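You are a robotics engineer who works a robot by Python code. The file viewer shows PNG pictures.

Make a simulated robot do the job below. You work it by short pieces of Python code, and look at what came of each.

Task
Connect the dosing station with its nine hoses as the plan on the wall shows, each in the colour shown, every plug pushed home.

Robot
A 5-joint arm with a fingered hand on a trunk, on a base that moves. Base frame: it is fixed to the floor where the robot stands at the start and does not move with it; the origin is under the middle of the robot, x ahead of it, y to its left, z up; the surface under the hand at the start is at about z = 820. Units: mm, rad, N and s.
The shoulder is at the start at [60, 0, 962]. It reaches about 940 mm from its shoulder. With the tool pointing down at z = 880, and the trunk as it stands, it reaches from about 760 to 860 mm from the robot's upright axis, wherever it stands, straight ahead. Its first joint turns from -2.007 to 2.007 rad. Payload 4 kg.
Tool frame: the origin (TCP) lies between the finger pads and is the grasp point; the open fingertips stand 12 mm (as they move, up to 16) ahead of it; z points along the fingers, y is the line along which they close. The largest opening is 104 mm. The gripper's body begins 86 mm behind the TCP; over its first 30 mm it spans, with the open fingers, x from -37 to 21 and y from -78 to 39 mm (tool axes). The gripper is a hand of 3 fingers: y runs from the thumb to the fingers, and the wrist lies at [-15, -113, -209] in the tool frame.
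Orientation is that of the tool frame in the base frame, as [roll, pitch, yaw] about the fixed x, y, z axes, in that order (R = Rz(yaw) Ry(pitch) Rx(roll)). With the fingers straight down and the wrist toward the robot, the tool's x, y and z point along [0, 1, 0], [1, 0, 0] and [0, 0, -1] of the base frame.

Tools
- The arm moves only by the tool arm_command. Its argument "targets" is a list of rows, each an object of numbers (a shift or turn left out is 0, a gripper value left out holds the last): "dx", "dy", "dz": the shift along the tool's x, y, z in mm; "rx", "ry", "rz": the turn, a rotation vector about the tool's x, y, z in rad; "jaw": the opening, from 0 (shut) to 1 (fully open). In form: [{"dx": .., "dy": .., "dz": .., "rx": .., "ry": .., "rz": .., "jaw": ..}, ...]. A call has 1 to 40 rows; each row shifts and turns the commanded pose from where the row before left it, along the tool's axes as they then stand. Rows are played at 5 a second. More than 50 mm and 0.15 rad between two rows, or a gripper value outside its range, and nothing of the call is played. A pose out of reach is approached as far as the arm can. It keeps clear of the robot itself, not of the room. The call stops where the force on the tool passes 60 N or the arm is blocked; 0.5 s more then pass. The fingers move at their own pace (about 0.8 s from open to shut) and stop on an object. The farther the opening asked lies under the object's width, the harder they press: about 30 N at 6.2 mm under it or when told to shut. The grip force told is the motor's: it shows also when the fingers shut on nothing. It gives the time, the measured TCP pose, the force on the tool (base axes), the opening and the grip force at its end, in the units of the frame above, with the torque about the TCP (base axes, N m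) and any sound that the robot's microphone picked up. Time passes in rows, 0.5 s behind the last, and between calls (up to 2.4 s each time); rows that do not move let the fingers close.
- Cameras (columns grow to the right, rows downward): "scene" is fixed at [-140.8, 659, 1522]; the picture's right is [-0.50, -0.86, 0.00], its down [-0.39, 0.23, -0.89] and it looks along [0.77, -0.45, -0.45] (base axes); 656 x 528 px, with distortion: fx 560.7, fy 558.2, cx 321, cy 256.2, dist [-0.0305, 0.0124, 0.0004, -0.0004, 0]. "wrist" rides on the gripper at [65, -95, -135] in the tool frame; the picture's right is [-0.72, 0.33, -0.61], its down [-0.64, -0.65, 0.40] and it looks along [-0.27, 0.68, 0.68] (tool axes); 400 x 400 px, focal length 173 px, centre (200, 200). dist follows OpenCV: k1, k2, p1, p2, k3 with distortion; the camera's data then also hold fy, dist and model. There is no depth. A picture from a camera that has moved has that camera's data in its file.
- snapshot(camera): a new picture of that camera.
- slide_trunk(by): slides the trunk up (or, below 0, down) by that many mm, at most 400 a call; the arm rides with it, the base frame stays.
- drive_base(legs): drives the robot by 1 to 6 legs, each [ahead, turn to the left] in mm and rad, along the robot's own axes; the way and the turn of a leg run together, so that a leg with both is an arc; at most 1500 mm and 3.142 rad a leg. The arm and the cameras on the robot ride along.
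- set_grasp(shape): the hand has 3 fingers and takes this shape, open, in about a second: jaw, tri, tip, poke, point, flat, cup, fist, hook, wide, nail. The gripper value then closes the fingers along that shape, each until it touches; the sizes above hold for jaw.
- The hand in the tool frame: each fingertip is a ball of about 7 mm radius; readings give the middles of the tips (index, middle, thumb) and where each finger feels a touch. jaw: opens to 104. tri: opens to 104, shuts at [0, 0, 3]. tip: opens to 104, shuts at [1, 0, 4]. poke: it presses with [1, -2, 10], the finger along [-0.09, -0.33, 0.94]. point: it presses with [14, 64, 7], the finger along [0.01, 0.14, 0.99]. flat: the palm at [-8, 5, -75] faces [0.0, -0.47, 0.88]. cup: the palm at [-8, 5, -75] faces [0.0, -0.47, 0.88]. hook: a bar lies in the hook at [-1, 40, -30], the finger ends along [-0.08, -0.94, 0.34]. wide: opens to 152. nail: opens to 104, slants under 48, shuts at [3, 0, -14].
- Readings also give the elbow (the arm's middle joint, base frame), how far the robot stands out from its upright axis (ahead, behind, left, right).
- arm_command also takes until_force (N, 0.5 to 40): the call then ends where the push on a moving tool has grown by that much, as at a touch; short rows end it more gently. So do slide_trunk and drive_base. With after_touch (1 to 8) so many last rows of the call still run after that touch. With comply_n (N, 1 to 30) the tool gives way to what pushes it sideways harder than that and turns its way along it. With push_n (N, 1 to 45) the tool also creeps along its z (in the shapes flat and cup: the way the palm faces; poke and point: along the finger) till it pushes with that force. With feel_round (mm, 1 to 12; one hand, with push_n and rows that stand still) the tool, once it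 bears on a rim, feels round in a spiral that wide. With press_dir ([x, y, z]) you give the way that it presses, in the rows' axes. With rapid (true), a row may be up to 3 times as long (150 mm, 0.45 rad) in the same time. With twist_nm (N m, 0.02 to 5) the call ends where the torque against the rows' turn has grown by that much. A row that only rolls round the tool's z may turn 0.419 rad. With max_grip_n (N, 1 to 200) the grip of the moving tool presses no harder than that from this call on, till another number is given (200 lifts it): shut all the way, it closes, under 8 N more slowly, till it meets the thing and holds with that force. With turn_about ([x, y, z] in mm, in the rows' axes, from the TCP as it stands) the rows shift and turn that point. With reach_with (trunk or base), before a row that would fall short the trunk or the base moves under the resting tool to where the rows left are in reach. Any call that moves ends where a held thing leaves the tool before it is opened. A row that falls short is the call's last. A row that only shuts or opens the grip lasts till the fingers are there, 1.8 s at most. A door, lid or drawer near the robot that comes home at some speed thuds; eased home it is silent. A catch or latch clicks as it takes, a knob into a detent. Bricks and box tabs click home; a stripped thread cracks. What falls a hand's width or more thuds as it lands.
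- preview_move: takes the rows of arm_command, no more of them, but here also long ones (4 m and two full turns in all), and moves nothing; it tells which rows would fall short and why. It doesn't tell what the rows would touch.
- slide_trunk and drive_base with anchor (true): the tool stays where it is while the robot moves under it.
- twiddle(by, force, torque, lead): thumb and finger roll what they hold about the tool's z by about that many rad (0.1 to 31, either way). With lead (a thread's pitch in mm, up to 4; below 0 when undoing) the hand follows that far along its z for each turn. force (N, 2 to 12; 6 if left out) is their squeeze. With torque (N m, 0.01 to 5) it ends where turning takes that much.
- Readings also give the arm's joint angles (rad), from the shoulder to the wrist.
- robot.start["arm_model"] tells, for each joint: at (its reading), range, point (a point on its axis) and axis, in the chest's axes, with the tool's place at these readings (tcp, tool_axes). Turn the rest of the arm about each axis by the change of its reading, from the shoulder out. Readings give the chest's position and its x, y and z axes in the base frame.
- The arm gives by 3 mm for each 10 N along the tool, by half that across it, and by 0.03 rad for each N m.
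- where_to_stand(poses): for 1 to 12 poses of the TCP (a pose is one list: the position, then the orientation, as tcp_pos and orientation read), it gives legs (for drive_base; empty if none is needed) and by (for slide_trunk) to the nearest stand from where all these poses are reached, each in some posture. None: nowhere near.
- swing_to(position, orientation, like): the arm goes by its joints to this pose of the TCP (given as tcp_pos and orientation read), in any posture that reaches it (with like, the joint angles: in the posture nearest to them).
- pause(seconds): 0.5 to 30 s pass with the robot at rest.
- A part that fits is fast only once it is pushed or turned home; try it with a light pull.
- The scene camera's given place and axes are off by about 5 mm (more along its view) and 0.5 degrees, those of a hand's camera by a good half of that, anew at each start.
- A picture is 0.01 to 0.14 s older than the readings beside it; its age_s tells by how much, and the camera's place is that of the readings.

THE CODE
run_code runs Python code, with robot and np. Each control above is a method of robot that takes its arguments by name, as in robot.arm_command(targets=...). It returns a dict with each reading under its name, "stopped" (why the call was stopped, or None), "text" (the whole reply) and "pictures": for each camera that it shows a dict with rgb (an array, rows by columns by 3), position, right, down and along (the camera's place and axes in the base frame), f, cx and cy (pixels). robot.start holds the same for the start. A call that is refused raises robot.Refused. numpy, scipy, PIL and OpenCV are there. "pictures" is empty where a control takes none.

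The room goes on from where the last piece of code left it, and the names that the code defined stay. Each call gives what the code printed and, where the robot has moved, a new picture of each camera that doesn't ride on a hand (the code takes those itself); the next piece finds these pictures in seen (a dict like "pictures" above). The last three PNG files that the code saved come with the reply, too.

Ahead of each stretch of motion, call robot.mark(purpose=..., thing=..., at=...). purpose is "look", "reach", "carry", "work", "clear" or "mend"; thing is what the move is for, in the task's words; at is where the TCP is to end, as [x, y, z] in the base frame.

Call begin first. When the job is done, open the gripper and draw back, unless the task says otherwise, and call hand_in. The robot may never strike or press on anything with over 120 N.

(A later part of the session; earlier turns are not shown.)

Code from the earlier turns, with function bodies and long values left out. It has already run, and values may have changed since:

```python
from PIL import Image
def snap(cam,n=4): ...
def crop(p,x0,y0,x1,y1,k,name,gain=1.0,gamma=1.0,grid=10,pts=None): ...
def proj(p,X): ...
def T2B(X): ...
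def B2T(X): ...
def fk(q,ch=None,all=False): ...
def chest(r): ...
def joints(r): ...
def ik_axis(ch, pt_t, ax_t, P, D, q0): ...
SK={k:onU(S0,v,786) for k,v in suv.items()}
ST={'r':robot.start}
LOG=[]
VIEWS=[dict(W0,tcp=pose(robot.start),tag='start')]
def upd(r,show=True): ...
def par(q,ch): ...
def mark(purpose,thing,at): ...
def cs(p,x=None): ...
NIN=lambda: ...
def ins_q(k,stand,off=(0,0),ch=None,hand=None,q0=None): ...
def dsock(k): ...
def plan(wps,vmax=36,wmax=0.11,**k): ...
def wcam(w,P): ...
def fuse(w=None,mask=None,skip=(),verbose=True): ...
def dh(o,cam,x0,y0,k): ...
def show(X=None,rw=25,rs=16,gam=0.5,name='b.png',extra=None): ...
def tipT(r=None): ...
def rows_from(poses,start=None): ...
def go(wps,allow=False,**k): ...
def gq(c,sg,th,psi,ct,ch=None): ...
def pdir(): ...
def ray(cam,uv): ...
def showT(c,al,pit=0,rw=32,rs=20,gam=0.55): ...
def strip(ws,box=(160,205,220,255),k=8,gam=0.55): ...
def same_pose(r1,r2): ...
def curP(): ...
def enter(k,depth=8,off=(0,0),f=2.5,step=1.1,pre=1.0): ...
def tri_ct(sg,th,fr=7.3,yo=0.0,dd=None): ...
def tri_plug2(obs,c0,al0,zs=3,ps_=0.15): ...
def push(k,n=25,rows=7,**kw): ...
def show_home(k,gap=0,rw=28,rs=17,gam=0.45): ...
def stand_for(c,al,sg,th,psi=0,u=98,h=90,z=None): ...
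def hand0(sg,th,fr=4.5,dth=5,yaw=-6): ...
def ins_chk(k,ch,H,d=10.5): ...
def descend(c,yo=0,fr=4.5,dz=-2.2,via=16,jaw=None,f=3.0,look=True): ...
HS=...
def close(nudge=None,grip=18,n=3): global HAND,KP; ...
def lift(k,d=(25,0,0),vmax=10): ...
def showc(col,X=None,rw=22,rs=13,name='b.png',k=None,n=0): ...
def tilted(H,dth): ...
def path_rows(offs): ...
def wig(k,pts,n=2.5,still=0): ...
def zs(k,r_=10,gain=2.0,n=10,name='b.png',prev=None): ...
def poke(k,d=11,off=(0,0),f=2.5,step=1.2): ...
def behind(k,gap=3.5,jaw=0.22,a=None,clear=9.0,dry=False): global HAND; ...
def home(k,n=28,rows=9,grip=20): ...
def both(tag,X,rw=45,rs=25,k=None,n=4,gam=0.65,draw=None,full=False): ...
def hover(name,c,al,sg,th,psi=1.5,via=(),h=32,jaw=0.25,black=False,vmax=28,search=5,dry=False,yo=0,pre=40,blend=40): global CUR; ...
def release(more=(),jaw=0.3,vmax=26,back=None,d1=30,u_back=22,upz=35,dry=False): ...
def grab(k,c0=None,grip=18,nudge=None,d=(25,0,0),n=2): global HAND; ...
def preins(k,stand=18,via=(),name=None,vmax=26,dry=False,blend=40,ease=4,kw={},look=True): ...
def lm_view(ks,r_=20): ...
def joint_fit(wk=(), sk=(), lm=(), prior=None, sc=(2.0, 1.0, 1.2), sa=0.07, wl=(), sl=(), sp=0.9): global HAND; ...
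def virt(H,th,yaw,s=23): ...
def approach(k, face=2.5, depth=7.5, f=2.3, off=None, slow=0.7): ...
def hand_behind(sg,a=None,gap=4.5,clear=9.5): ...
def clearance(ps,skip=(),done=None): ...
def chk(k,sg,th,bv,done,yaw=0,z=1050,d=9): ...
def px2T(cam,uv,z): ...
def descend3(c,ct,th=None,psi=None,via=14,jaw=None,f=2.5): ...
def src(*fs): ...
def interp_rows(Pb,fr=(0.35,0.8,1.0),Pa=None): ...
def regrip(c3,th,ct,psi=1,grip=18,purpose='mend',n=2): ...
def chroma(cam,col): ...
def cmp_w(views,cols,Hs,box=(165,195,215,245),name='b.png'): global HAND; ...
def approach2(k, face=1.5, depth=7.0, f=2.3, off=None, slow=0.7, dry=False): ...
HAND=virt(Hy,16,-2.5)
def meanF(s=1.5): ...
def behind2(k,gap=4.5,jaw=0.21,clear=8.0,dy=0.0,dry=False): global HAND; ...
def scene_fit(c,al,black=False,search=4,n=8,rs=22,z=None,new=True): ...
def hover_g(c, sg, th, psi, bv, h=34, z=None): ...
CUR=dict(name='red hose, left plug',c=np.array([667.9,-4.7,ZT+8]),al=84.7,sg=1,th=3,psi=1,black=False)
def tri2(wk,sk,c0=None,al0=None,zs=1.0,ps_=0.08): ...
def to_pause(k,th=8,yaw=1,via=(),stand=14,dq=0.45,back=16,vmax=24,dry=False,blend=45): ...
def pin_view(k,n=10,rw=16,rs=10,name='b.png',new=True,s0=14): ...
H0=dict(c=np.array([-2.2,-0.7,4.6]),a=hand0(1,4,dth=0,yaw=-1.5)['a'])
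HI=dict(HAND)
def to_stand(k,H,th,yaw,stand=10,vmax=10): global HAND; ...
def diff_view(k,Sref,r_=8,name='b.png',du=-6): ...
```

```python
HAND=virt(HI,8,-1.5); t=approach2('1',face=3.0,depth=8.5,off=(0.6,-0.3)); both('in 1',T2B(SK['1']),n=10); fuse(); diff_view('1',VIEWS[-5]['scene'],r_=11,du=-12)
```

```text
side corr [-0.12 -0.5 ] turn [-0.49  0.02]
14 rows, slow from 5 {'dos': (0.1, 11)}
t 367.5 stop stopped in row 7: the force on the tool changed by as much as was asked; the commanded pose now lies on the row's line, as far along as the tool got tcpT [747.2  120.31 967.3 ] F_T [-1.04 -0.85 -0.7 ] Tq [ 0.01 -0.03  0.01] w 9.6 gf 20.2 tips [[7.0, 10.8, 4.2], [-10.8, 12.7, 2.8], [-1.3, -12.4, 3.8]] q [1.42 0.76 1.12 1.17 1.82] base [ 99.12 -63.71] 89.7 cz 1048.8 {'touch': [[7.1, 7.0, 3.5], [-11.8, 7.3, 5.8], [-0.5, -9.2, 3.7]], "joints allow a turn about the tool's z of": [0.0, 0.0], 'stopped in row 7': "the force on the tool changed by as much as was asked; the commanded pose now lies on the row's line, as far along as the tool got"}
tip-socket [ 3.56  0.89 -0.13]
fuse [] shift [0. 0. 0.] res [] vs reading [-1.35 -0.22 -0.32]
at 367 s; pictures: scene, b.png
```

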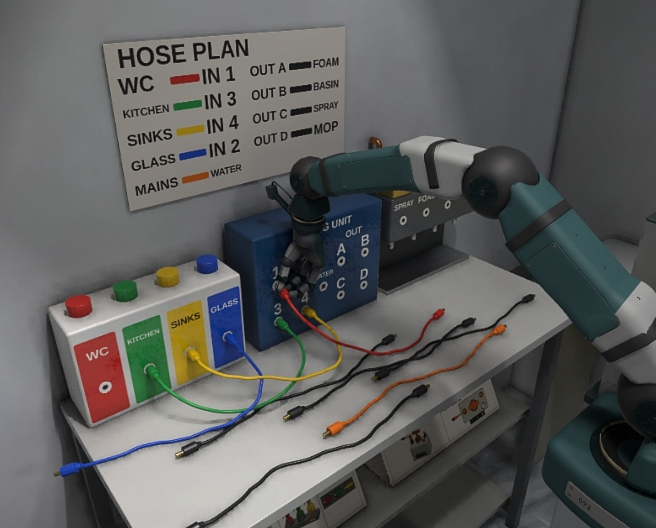

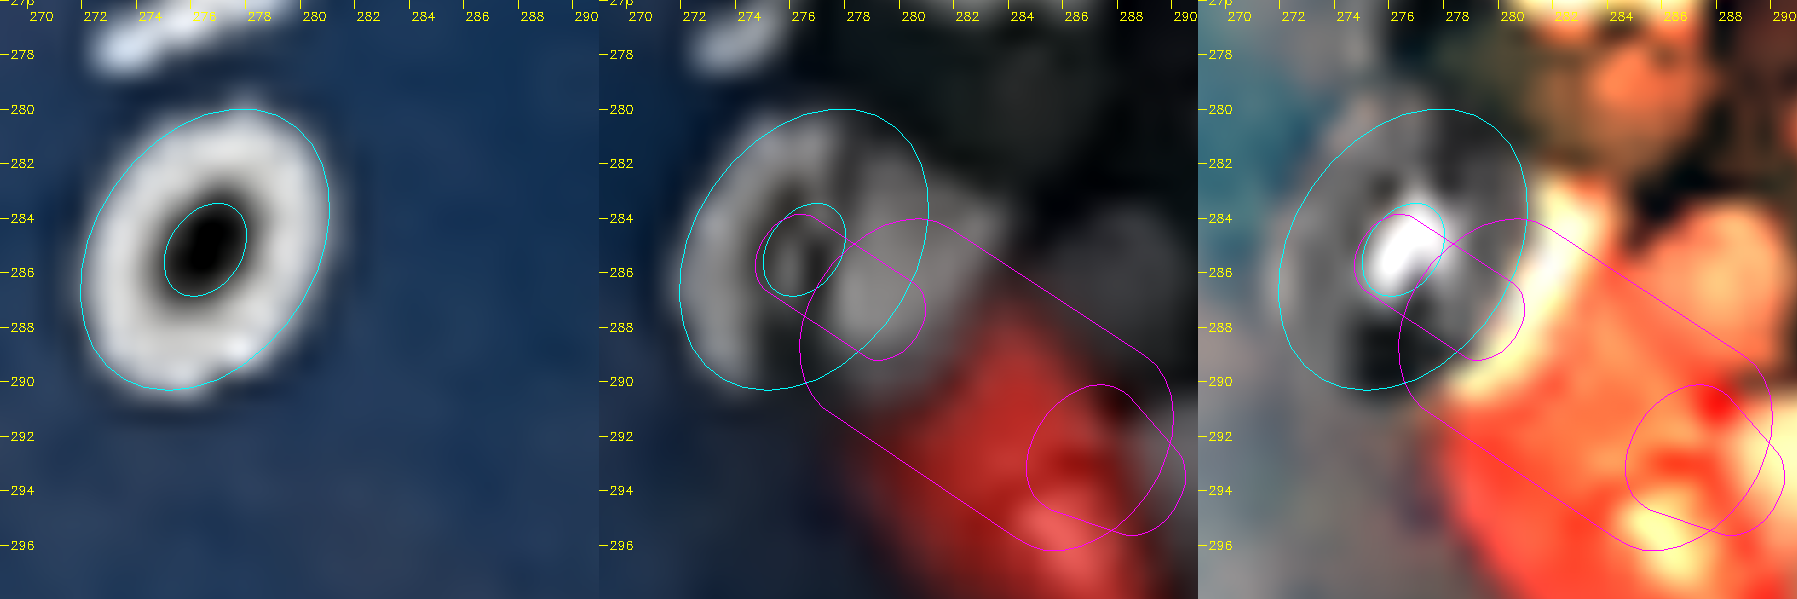

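```python
HAND=dict(HI); show(rw=18,rs=13,gam=0.55,extra=dsock('1'),name='c.png'); cmp_w([VIEWS[-2],ST['W']],'rr',[HI,HI],box=(172,214,208,250)); r=meanF(1.0)
```

```text
mean F_T [-1.46 -0.18 -0.54] Tq [-0.03 -0.03  0.01] [[7.0, 7.4, 4.4], [-10.4, 8.1, 6.1], [1.5, -8.4, 3.8]]
at 369 s; pictures: scene, c.png, b.png
```

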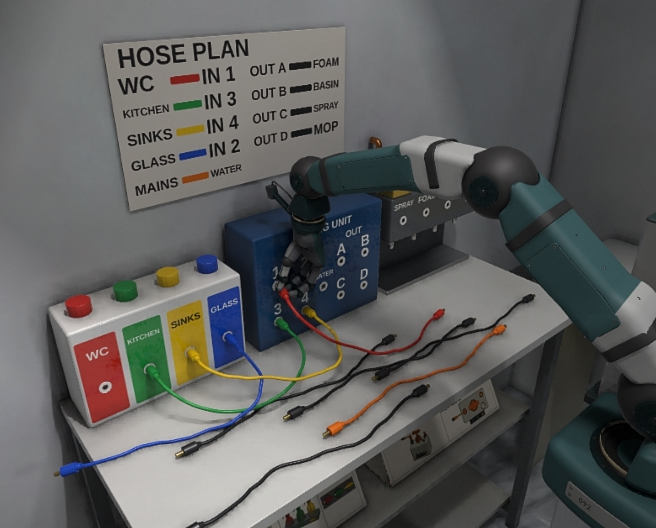

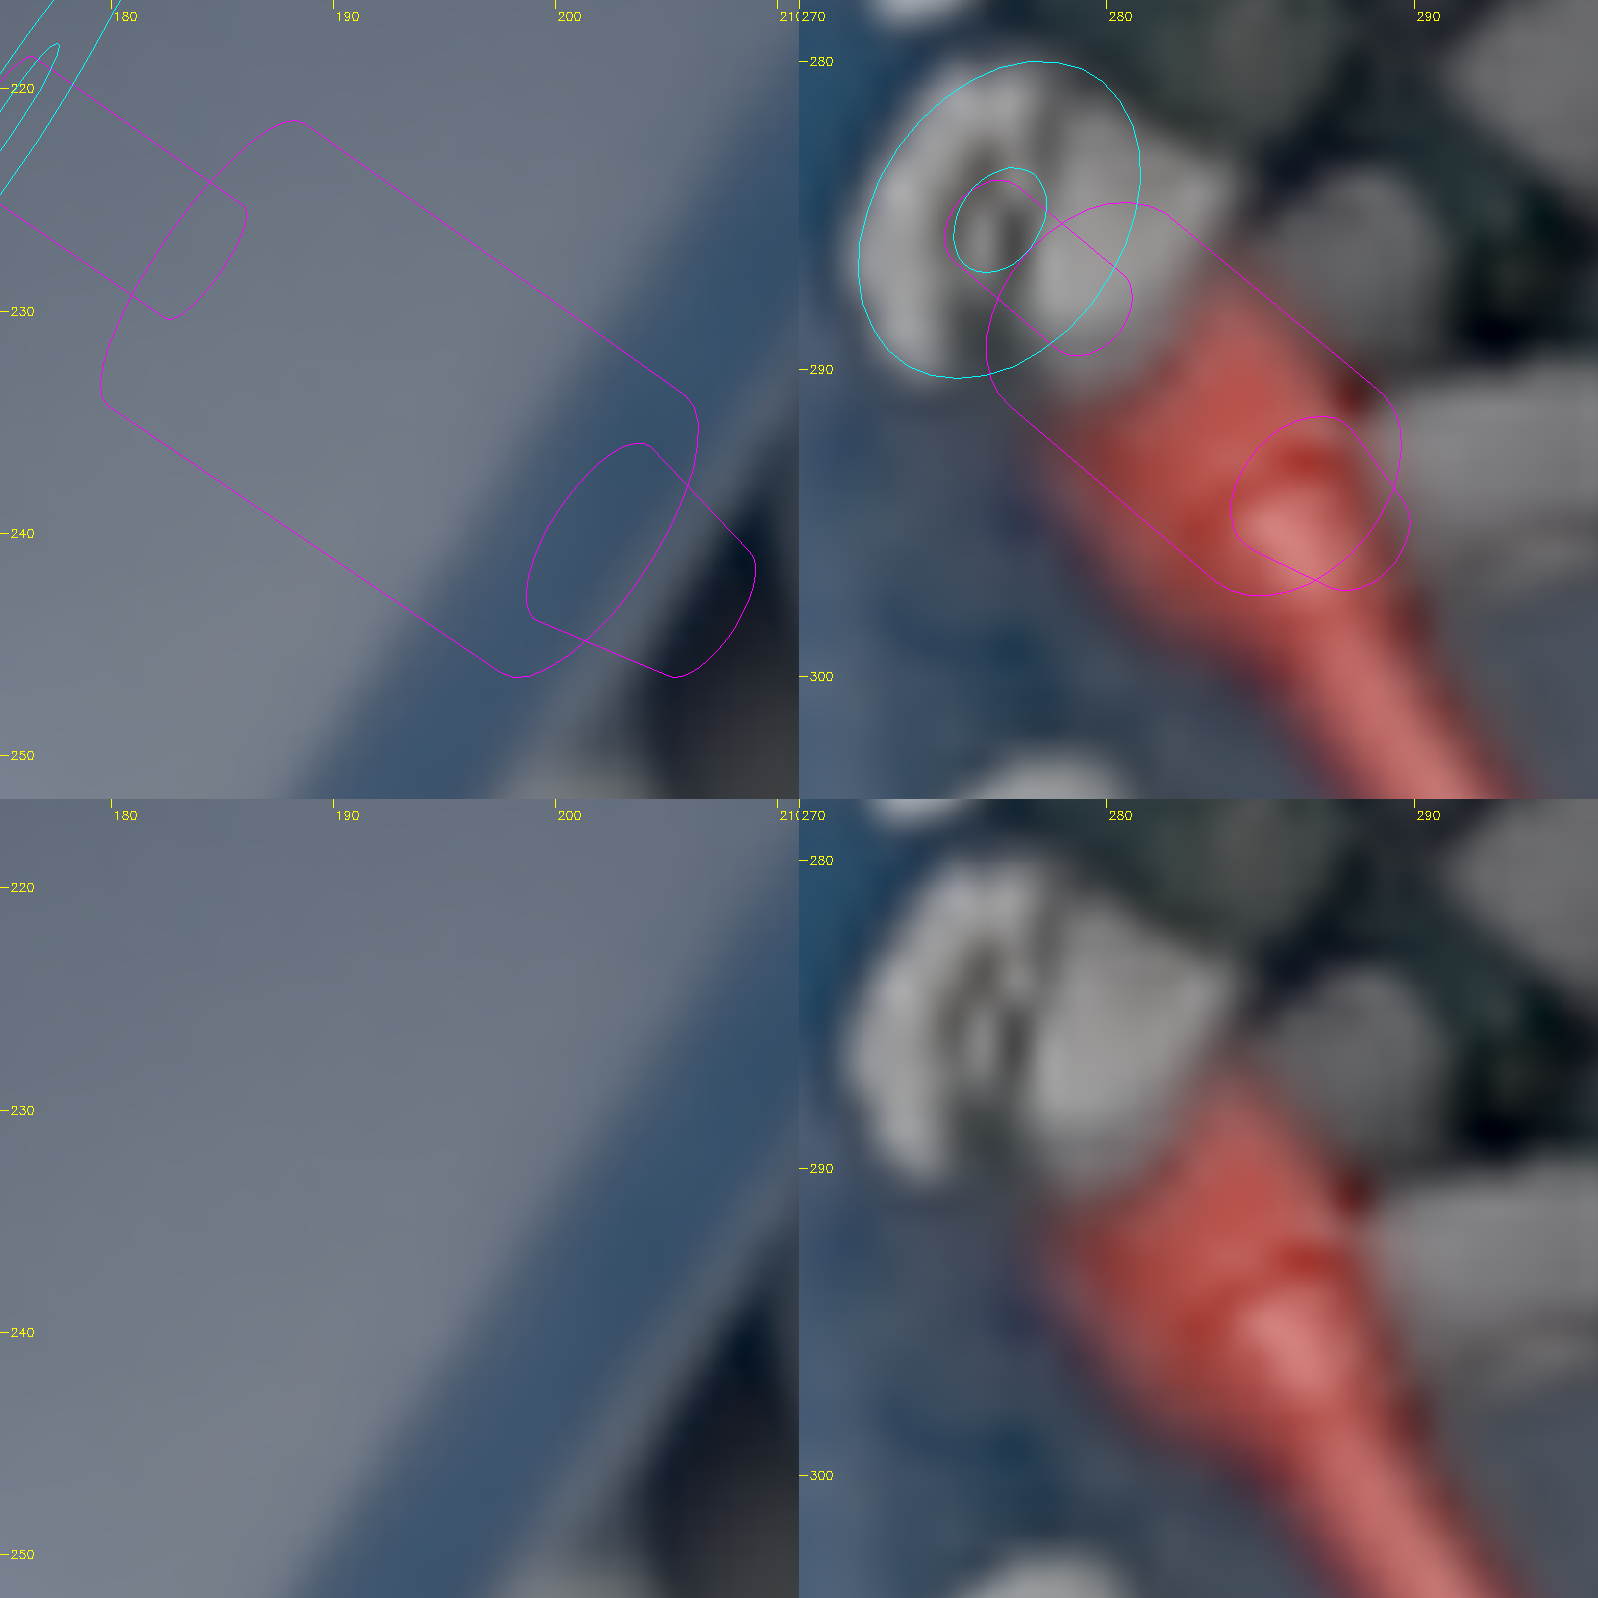

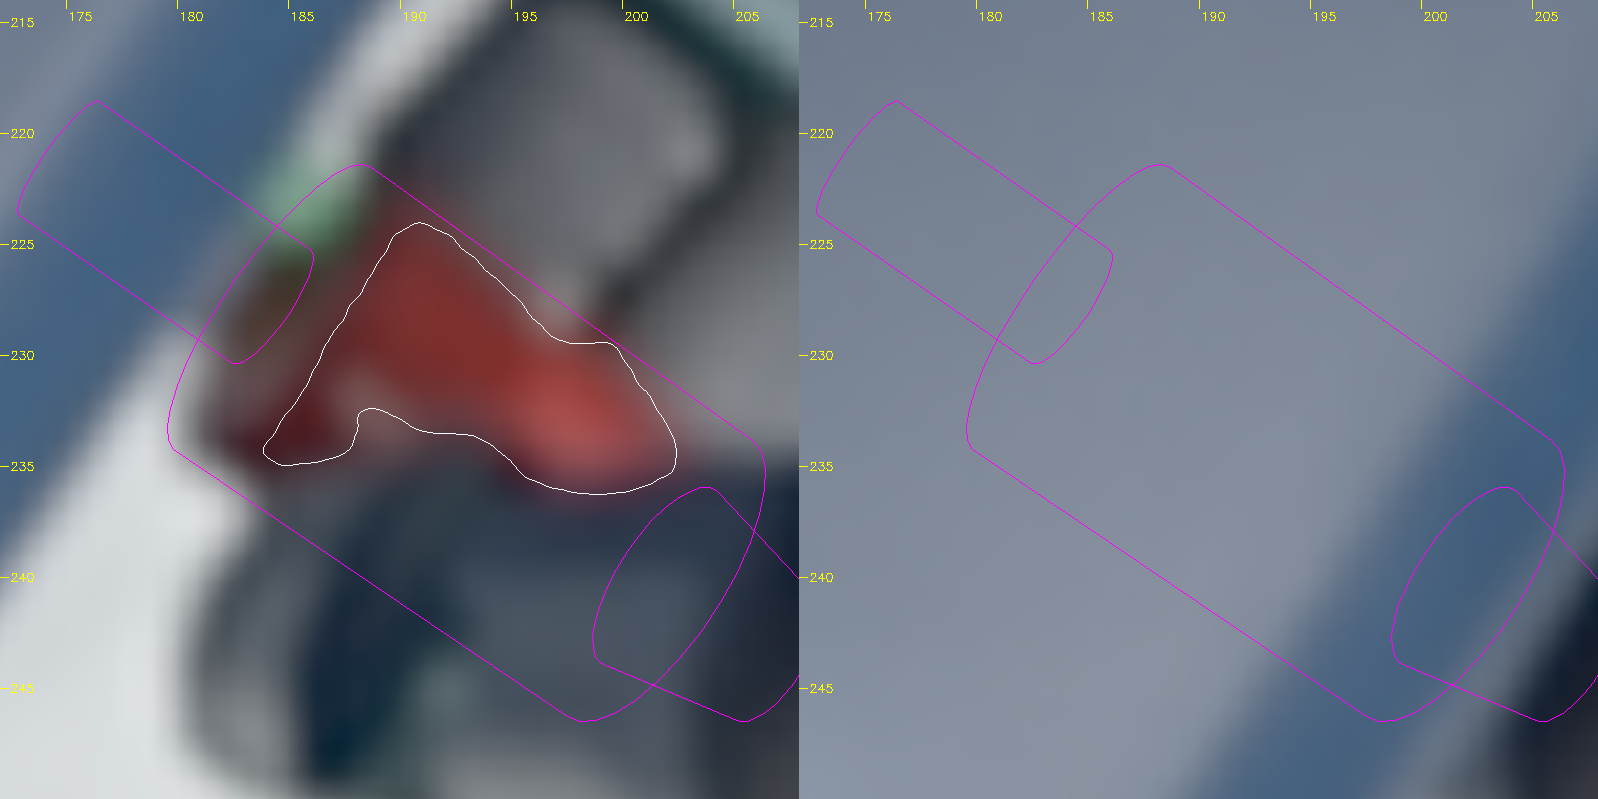

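```python
def re_aim(k,H,th,yaw,back=3.2,off=(0,0),n=3,purpose='mend'):
    # H: the plug as it now sits; tip goes to the socket's axis (+off), `back` mm behind where it is, with the hand's lean th/yaw
    global HAND
    Hv=virt(H,th,yaw); p,R=curP(); pt=Hv['c']+23*Hv['a']; t23=B2T(p+R@pt)-SK[k]; o=-t23[1:]+np.array(off); print('side corr',o)
    ch=chest(ST['r']); q=joints(ST['r']); pf,Rf=fk(q,ch); P=pf+Rf@pt; D=Rf@Hv['a']; dD=NIN()-R@Hv['a']; ps=[]
    for i in range(n):
        fr=i/(n-1); Di=D+dD*fr; Di/=np.linalg.norm(Di)
        q,e=ik_axis(ch,pt,Hv['a'],P+T2B([0,*(o*fr)])-NIN()*back*min(1,0.7+0.3*i),Di,q); assert e<0.05; ps.append(fk(q,ch))
    mark(purpose,CUR['name']+' to '+k,ps[-1][0]); r=upd(robot.arm_command(targets=rows_from(ps,start=(pf,Rf)))); HAND=Hv; return r
H2=hand0(1,-4.5,dth=0,yaw=-4); H2['c']=np.array([-2.2,-0.8,5.9]); print(H2['c']+23*H2['a'],HI['c']+23*HI['a'])
r=re_aim('1',H2,4,-2.5,back=3.5,off=(0.5,0))
HAND=dict(H2); both('re 1',T2B(SK['1']),n=12); fuse(); print(tipT()[0]-SK['1'],tipT()[1]); show(rw=18,rs=13,gam=0.55,extra=dsock('1'),name='c.png'); diff_view('1',VIEWS[-6]['scene'],r_=8,du=-6)
```

```text
[20.67 -2.4   4.1 ] [20.95 -1.73  6.28]
side corr [ 0.54 -1.65]
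t 369.6 stop None tcpT [741.74 120.34 968.5 ] F_T [-0.37  0.87 -0.5 ] Tq [ 0.01 -0.02  0.01] w 8.5 gf 20.2 tips [[8.1, 10.9, 4.8], [-10.4, 12.0, 2.7], [1.1, -12.2, 2.8]] q [1.42 0.8  1.03 1.28 1.79] base [ 99.12 -63.71] 89.7 cz 1048.8 {'touch': [[7.5, 7.1, 5.5], [-10.4, 8.1, 8.0], [1.8, -8.3, 5.5]], "joints allow a turn about the tool's z of": [0.0, 0.0]}
fuse [] shift [0. 0. 0.] res [] vs reading [-0.14 -0.09 -0.51]
[-2.75  0.52  1.68] [-4.3   7.73]
at 371 s; pictures: scene, c.png, b.png
```

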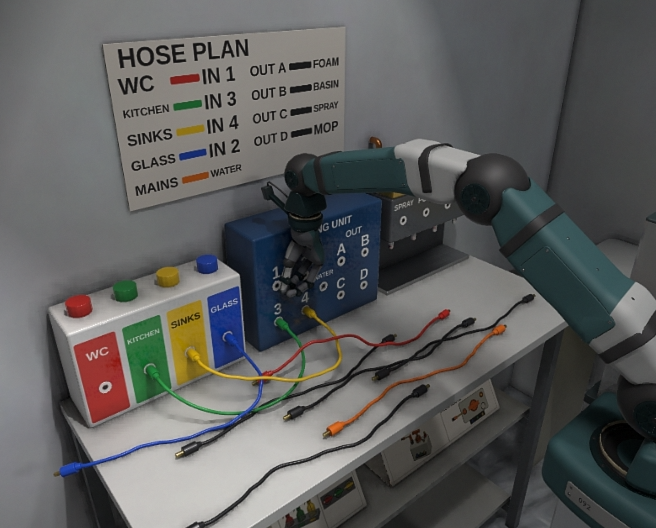

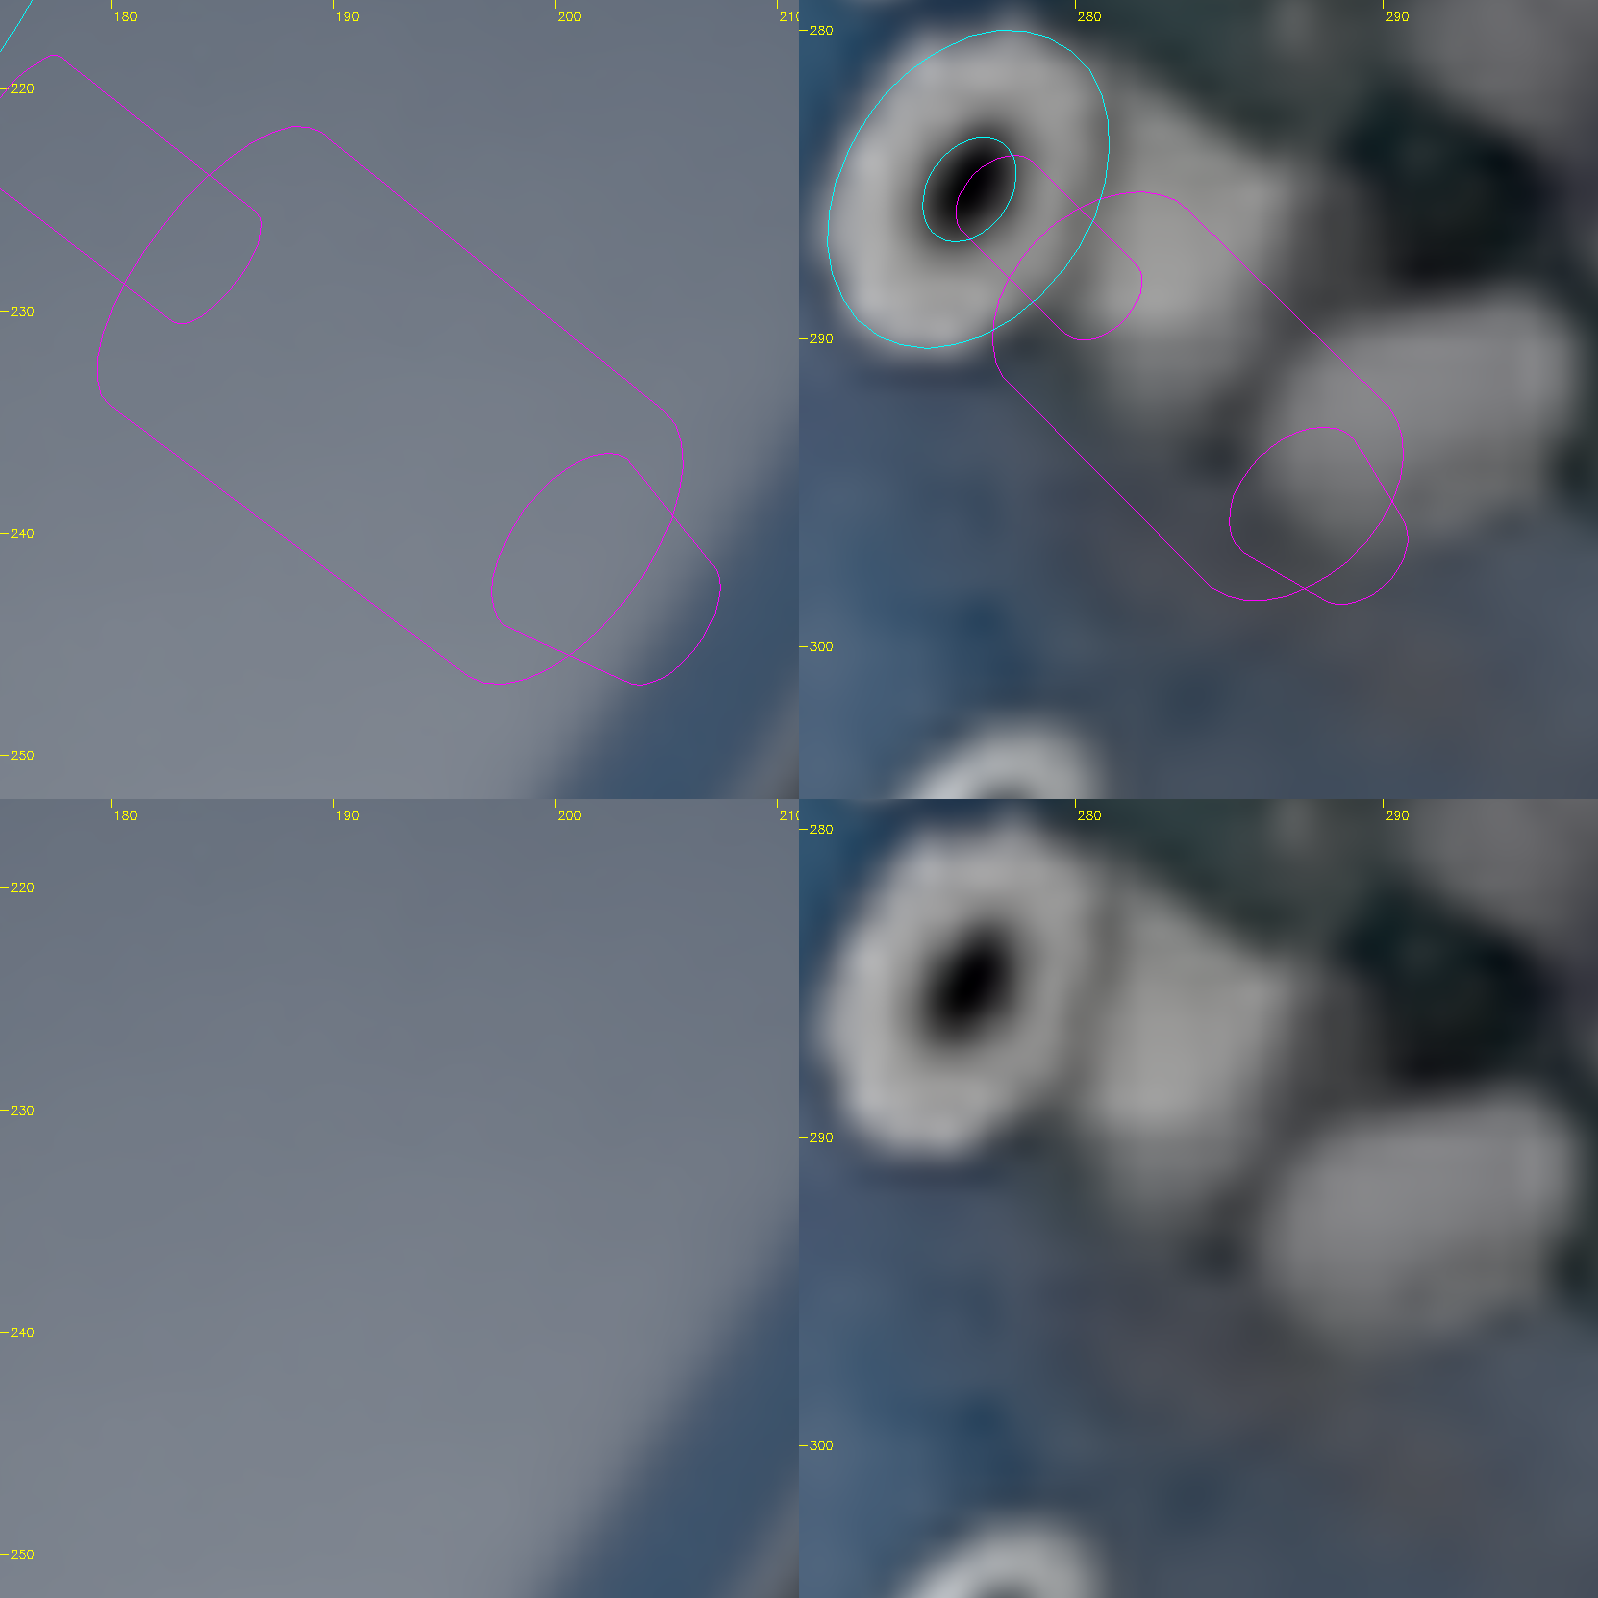

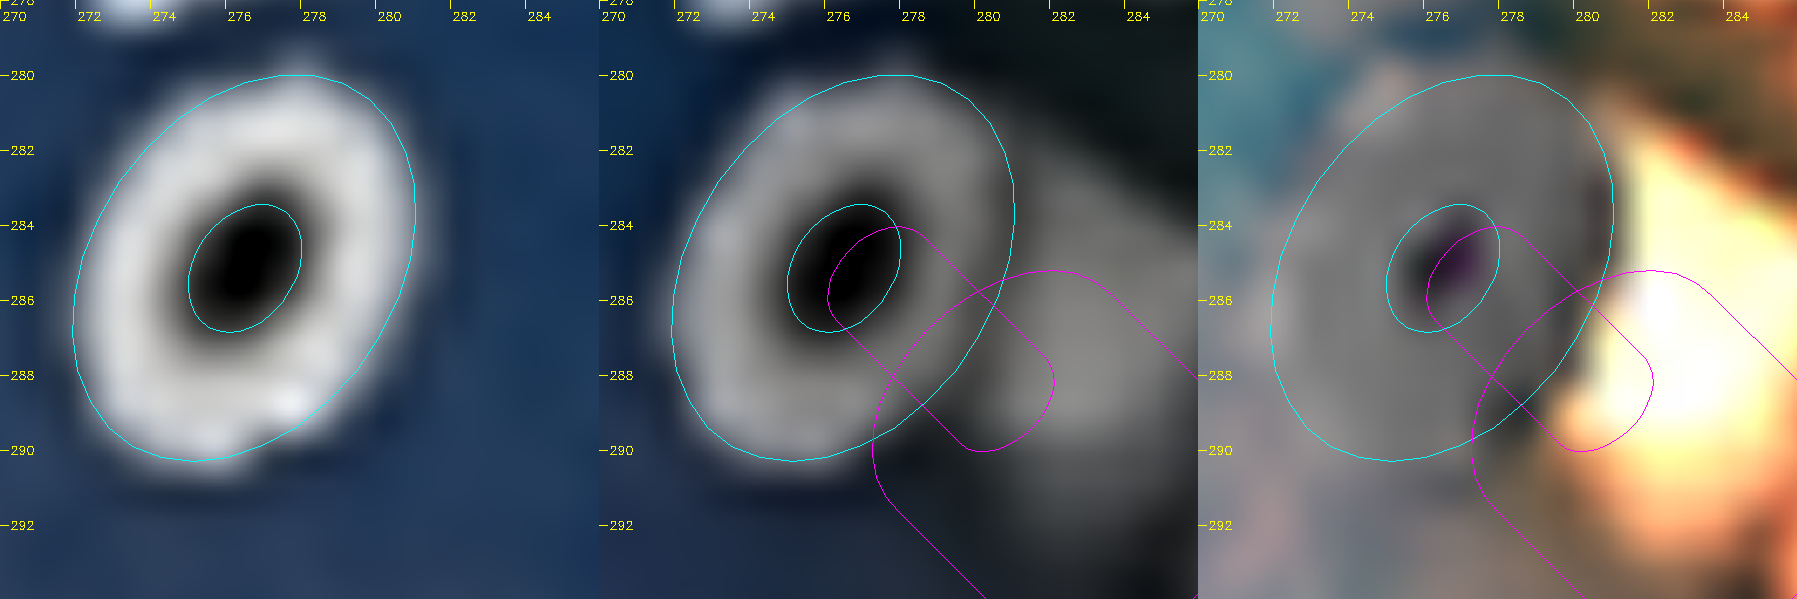

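```python
for L in LOG:
    if 247<L['t']<258 or 280<L['t']<300 or 167<L['t']<189 or 215<L['t']<224:
        print(L['t'],B2T(np.array(L['tcp_pos'])).round(1),'F',B2T(L['force']).round(1),'w',L['width'],'gf',L['gripper_force'],L['fingertips'],L.get('touch'))
s_=snap('scene',8); ST['S']=s_; crop(s_,220,300,480,430,6.0,'b.png',gamma=0.7,grid=20); print(robot.pause.__doc__ if False else '')
```

```text
167.1 [685.2 480.  868.1] F [-0.1  0.8 -0.6] w 28.3 gf 0.1 [[6.2, 21.1, 3.3], [-10.6, 21.2, 4.3], [-0.4, -21.9, 2.8]] None
169.1 [683.1 481.1 835.2] F [-0.3 -0.1  0.3] w 28.3 gf 0.0 [[6.2, 21.1, 3.3], [-10.6, 21.2, 4.3], [-0.4, -21.9, 2.8]] None
170.9 [681.3 481.7 834.7] F [-1.2 -0.6  2.3] w 11.0 gf 15.7 [[5.8, 13.5, 4.2], [-10.7, 14.4, 2.7], [0.1, -12.6, 2.9]] [[6.0, 9.5, 3.6], [-11.0, 9.2, 4.6], [-0.6, -7.1, 2.9]]
172.2 [683.4 477.5 856.9] F [ 0.1  0.6 -0.2] w 11.0 gf 16.1 [[6.1, 13.9, 3.5], [-10.7, 14.4, 2.7], [0.1, -12.6, 2.9]] [[6.2, 8.7, 3.8], [-9.8, 10.4, 4.4], [0.0, -7.5, 3.6]]
175.9 [726.1 401.  900.4] F [-0.2 -0.9  0.4] w 11.0 gf 16.1 [[6.7, 14.6, 4.3], [-10.9, 15.2, 3.8], [-0.7, -11.2, 2.5]] [[5.9, 8.5, 5.0], [-8.7, 11.8, 4.4], [-0.5, -6.1, 2.7]]
180.8 [747.4 399.7 899.1] F [-1.4 -1.4 -0.1] w 10.5 gf 14.4 [[7.3, 12.8, 3.9], [-10.9, 15.2, 3.8], [-0.3, -10.8, 3.0]] [[6.1, 9.1, 4.9], [-7.7, 12.8, 4.3], [-0.2, -6.5, 3.9]]
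182.6 [757.6 400.1 899.8] F [-16.3  -0.8   0.8] w 11.5 gf 16.0 [[6.9, 13.4, 3.2], [-12.0, 16.4, 3.9], [-3.9, -10.1, 3.2]] [[4.9, 8.8, 4.6], [-11.1, 13.6, 3.7], [-2.6, -6.2, 3.3]]
185.9 [750.3 398.5 898.6] F [-0.3 -1.  -0.1] w 11.6 gf 18.1 [[5.7, 11.4, 4.2], [-10.9, 13.6, 2.5], [-0.3, -12.4, 2.0]] [[5.0, 7.4, 4.8], [-9.8, 8.0, 3.0], [0.4, -8.8, 3.0]]
188.1 [754.7 399.7 898.9] F [-24.7  -2.3   0.6] w 10.0 gf 25.8 [[7.6, 11.1, 4.7], [-11.5, 13.5, 3.7], [-2.9, -10.6, 1.9]] [[6.7, 6.8, 4.7], [-9.1, 10.8, 4.3], [-1.8, -7.7, 3.1]]
215.1 [652.3  50.1 863.5] F [-0.   0.6 -0.9] w 26.6 gf 0.0 [[5.7, 19.5, 3.9], [-11.2, 20.0, 3.7], [0.5, -20.6, 2.6]] None
217.3 [652.   48.9 832.7] F [0.  0.3 1.4] w 26.5 gf 0.0 [[5.7, 19.5, 3.9], [-11.2, 20.0, 3.7], [0.5, -20.6, 2.6]] [[10.1, 20.5, 11.7], None, [4.1, -25.2, 12.4]]
218.4 [652.   49.  832.8] F [-0.7  0.4  1.7] w 12.1 gf 18.0 [[5.8, 13.4, 4.1], [-11.3, 12.1, 3.6], [0.3, -13.6, 3.1]] [[6.4, 8.6, 4.5], [-11.3, 6.7, 5.6], [0.2, -9.1, 2.9]]
219.8 [651.4  53.4 857.3] F [ 0.2 -0.4 -0.1] w 11.6 gf 17.8 [[5.0, 13.4, 3.3], [-11.3, 12.1, 3.6], [0.6, -12.5, 3.1]] [[5.0, 8.5, 3.0], [-9.9, 7.4, 4.9], [-0.5, -9.7, 2.4]]
223.3 [718.8 125.  883.3] F [-0.1  0.  -1. ] w 11.7 gf 17.6 [[5.0, 13.4, 3.3], [-11.3, 12.1, 3.6], [0.8, -13.5, 2.5]] [[5.3, 9.4, 2.6], [-9.7, 7.4, 4.9], [-0.8, -9.3, 2.8]]
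248.4 [711.2  43.6 861.5] F [0.  0.  0.1] w 22.8 gf 0.1 [[5.5, 18.9, 3.5], [-11.1, 17.0, 3.8], [0.2, -19.1, 3.0]] None
250.4 [715.5  45.3 832.2] F [ 0.7 -0.1  0.1] w 22.8 gf 0.0 [[5.5, 18.9, 3.5], [-11.1, 17.0, 3.8], [0.2, -19.1, 3.0]] [None, None, [-5.6, -19.7, 11.1]]
251.7 [715.5  45.4 831.7] F [ 0.3 -0.2  0. ] w 14.4 gf 18.3 [[6.1, 12.8, 2.8], [-10.7, 14.1, 2.6], [-0.3, -12.5, 2.4]] [[5.7, 8.1, 3.2], [-11.1, 8.6, 2.7], [-0.4, -8.1, 2.7]]
257.2 [727.  320.1 898.7] F [-0.1 -0.1 -0.3] w 13.6 gf 17.9 [[5.2, 13.2, 3.7], [-10.7, 14.1, 2.6], [-0.3, -12.5, 2.4]] [[5.0, 8.2, 2.6], [-10.5, 8.9, 2.4], [-0.6, -7.9, 3.5]]
281.6 [553.9 346.9 832.5] F [-0.3  0.1 -0.9] w 25.9 gf 0.1 [[6.4, 19.2, 3.7], [-10.6, 19.3, 3.8], [-0.4, -21.0, 3.6]] None
283.3 [545.9 364.  832.2] F [ 0.5 -0.5  1. ] w 28.9 gf 0.0 [[5.9, 21.2, 3.6], [-10.2, 22.4, 3.7], [-0.8, -21.5, 2.8]] [None, None, [4.1, -26.5, 11.6]]
284.9 [546.4 363.7 831.9] F [ 0.   0.  -0.1] w 11.2 gf 22.0 [[5.1, 12.4, 3.8], [-11.1, 11.4, 4.4], [-0.9, -12.7, 2.9]] [[5.8, 8.9, 2.6], [-10.3, 5.8, 3.4], [-1.1, -9.3, 3.4]]
289.2 [710.1 319.6 908.3] F [-1.   0.1 -0.5] w 10.9 gf 22.1 [[5.1, 12.4, 3.8], [-9.6, 10.4, 3.5], [0.2, -13.3, 2.1]] [[6.3, 8.7, 2.8], [-10.4, 7.7, 3.0], [-0.5, -8.0, 2.7]]
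292.2 [730.7 323.5 896.9] F [-0.9  0.4 -0.1] w 11.2 gf 22.0 [[5.1, 12.4, 3.8], [-10.2, 12.5, 3.8], [0.2, -13.3, 2.1]] [[4.7, 9.1, 2.1], [-11.1, 7.2, 3.0], [-1.0, -9.2, 3.1]]
295.4 [750.  322.7 897. ] F [-1.5 -0.4 -0.7] w 11.8 gf 21.6 [[5.1, 12.4, 3.8], [-10.7, 10.6, 3.2], [0.8, -13.8, 3.6]] [[4.9, 8.1, 2.1], [-10.6, 6.8, 3.6], [-0.7, -8.6, 2.4]]
296.5 [752.9 323.3 896.7] F [-8.1 -2.5 -1.4] w 11.8 gf 22.0 [[5.1, 12.4, 3.8], [-11.2, 12.3, 3.0], [-1.1, -13.1, 2.2]] [[5.2, 7.3, 2.8], [-10.8, 7.0, 2.6], [-1.7, -7.8, 3.1]]
297.4 [753.9 321.2 896.4] F [-9.6 -1.   0.1] w 11.7 gf 21.6 [[4.6, 11.8, 2.7], [-11.2, 12.3, 3.0], [-1.4, -12.7, 1.3]] [[5.3, 8.7, 2.7], [-10.6, 7.7, 3.2], [-2.3, -9.0, 3.2]]
299.0 [726.1 320.1 897.8] F [ 0.   0.3 -0.5] w 23.5 gf 0.1 [[5.5, 18.2, 3.8], [-11.3, 17.8, 4.1], [-1.6, -18.5, 3.0]] None
at 371 s; pictures: b.png
```

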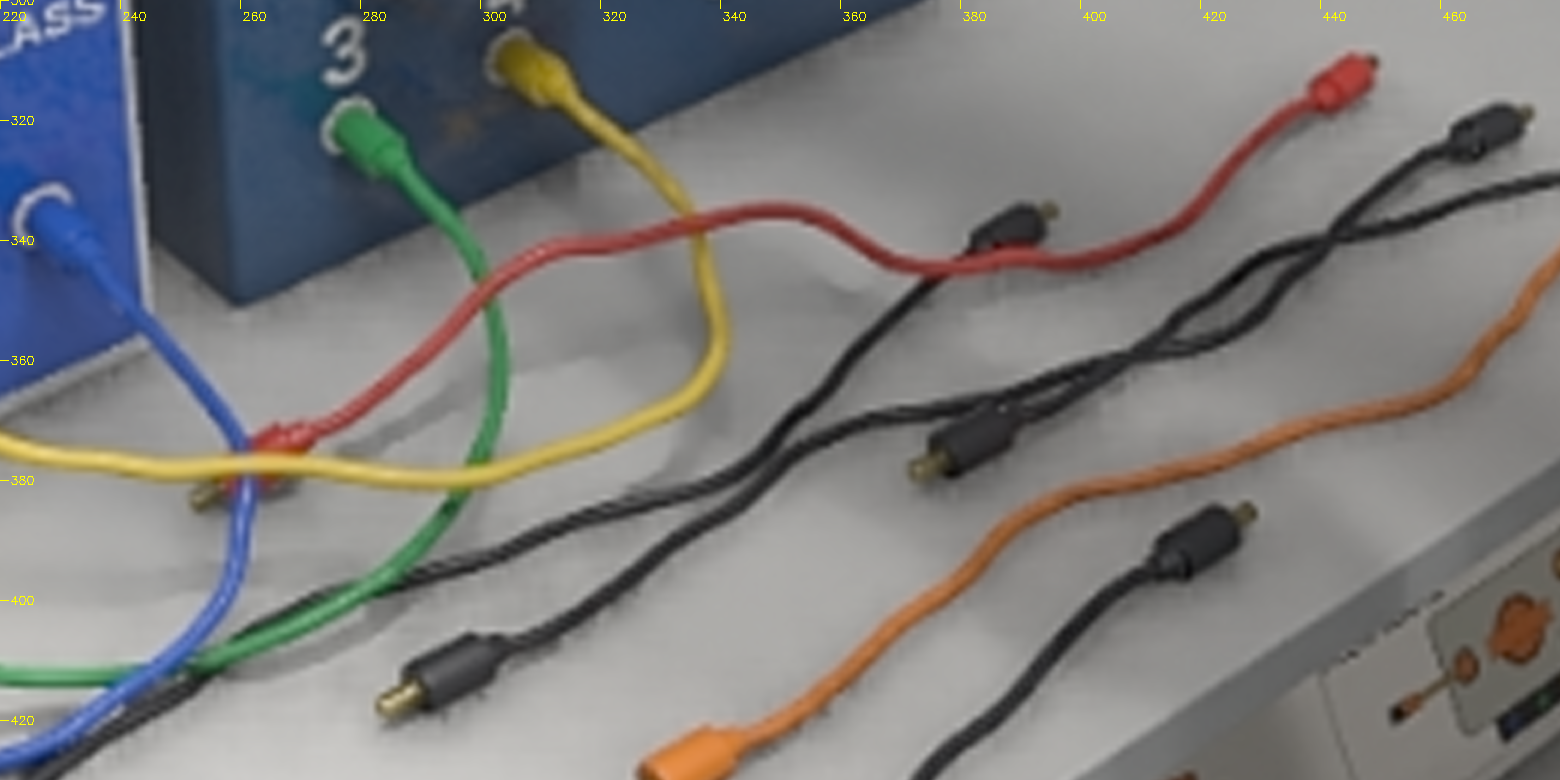

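```python
X_=px2T(cs(ST['S']),(263,377),830); print(X_)
both('fell',T2B(X_),n=8,full=True,rw=30,rs=20); fuse()
```

```text
[[690.53 215.7  830.  ]]
fuse [] shift [0. 0. 0.] res [] vs reading [-0.15 -0.12 -0.54]
at 371 s; pictures: b.png, a.png
```

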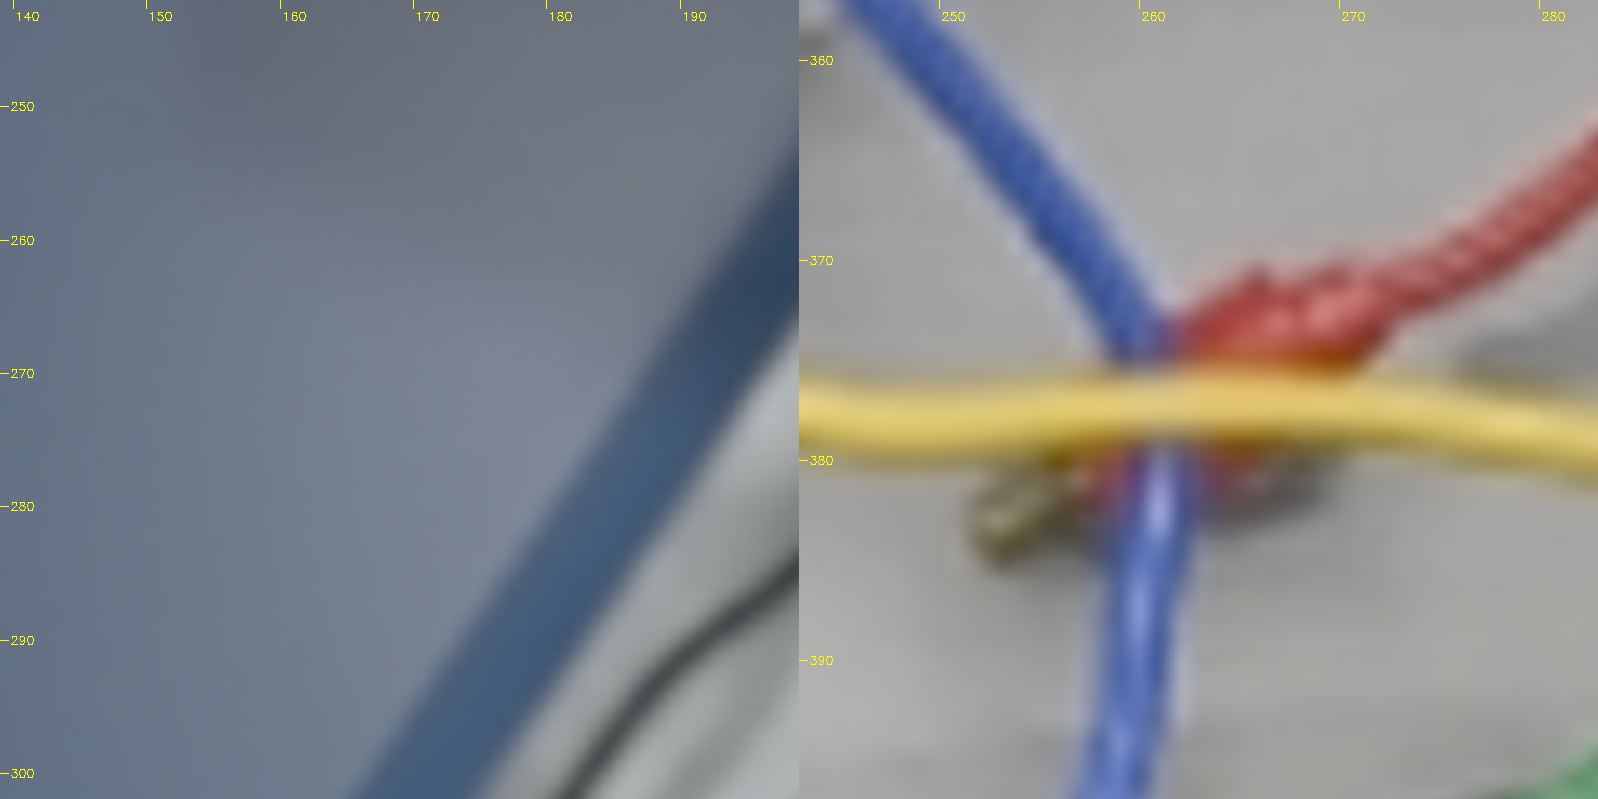

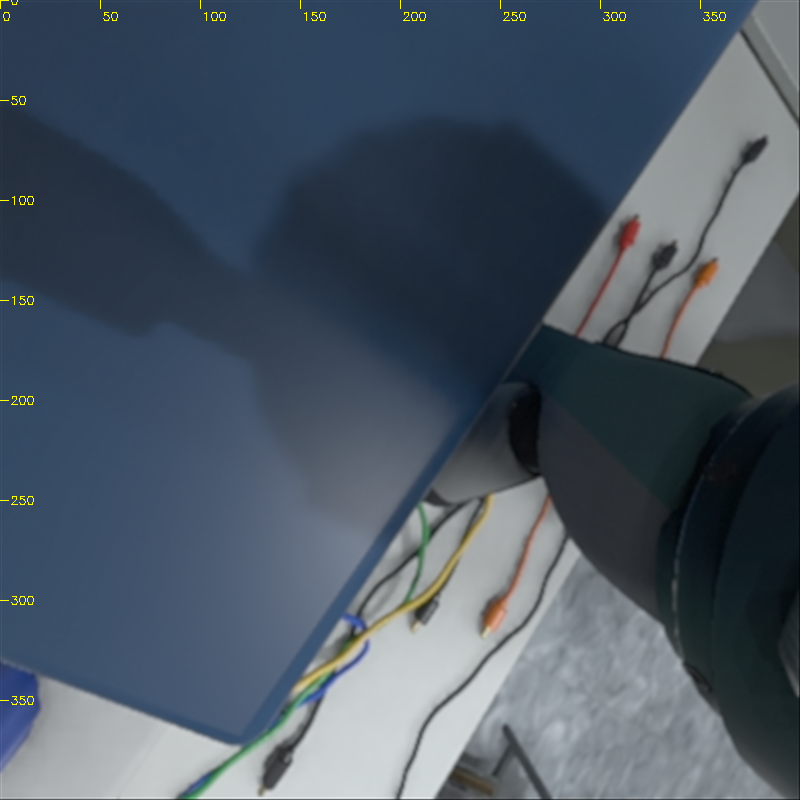

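```python
def curve3(sp,wp,w=None,s=None,zr=(820,1000)):
    w=w or ST['W']; cam=wcam(w,w['P']); s=cs(s or ST['S']); wp=np.array(wp,float); t=np.linspace(0,1,60)[:,None]
    D=np.vstack([a+(b-a)*t for a,b in zip(wp[:-1],wp[1:])]); out=[]
    for uv in sp:
        Z=np.arange(zr[0],zr[1],0.5); X=np.array([px2T(s,uv,z)[0] for z in Z]); U=proj(cam,T2B(X)); d=np.linalg.norm(U[:,None]-D[None],axis=2).min(1); i=d.argmin(); out.append(np.r_[X[i],d[i]])
    return np.array(out)
wv=[w_ for w_ in VIEWS if w_.get('tag')=='pin 1'][0]
crop(wv,0,140,260,400,4.0,'b.png',gamma=0.7,grid=20)
print('blue',curve3([(241,350),(250,361),(258,372),(261,382),(259,394),(254,404)],[(95,260),(108,276),(122,292),(132,304),(133,315),(128,325),(110,331)],w=wv).round(0))
print('green',curve3([(291,334),(298,344),(303,358),(301,373),(294,386)],[(173,211),(180,228),(188,252),(188,272),(181,293),(170,306),(155,317)],w=wv).round(0))
print('yellow',curve3([(230,376),(260,377),(290,379),(320,373),(335,366)],[(35,301),(55,316),(80,321),(110,318),(140,309),(175,302),(200,287),(227,262)],w=wv).round(0))
c_,al_,pit_=tri_plug2([(cs(ST['S']),[(21,(253.4,382.8),0.4),(11.5,(257.7,380.3),0.6),(-11.5,(268.3,374.2),0.6),(-19,(271.8,372.8),0.8)])],[690,216,831],90,zs=2,ps_=0.2)
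```

```text
blue [[717. 244. 892.   0.]
 [686. 244. 885.   0.]
 [658. 246. 878.   0.]
 [635. 255. 873.   0.]
 [636. 260. 848.   0.]
 [642. 268. 825.   0.]]
green [[717. 127. 877.   0.]
 [647. 162. 907.   0.]
 [665. 138. 853.   0.]
 [618. 178. 865.   0.]
 [605. 205. 857.   0.]]
yellow [[672. 296. 885.   0.]
 [643. 251. 878.   0.]
 [614. 206. 868.   0.]
 [600. 148. 861.   0.]
 [602. 110. 856.   0.]]
plug [691.12 215.35 828.49] [ 83.09 -10.46] [ 0.2 -0.2  0.2 -0.  -0.2  0.5 -0.3 -0.2  0.  -0.9]
at 371 s; pictures: b.png
```

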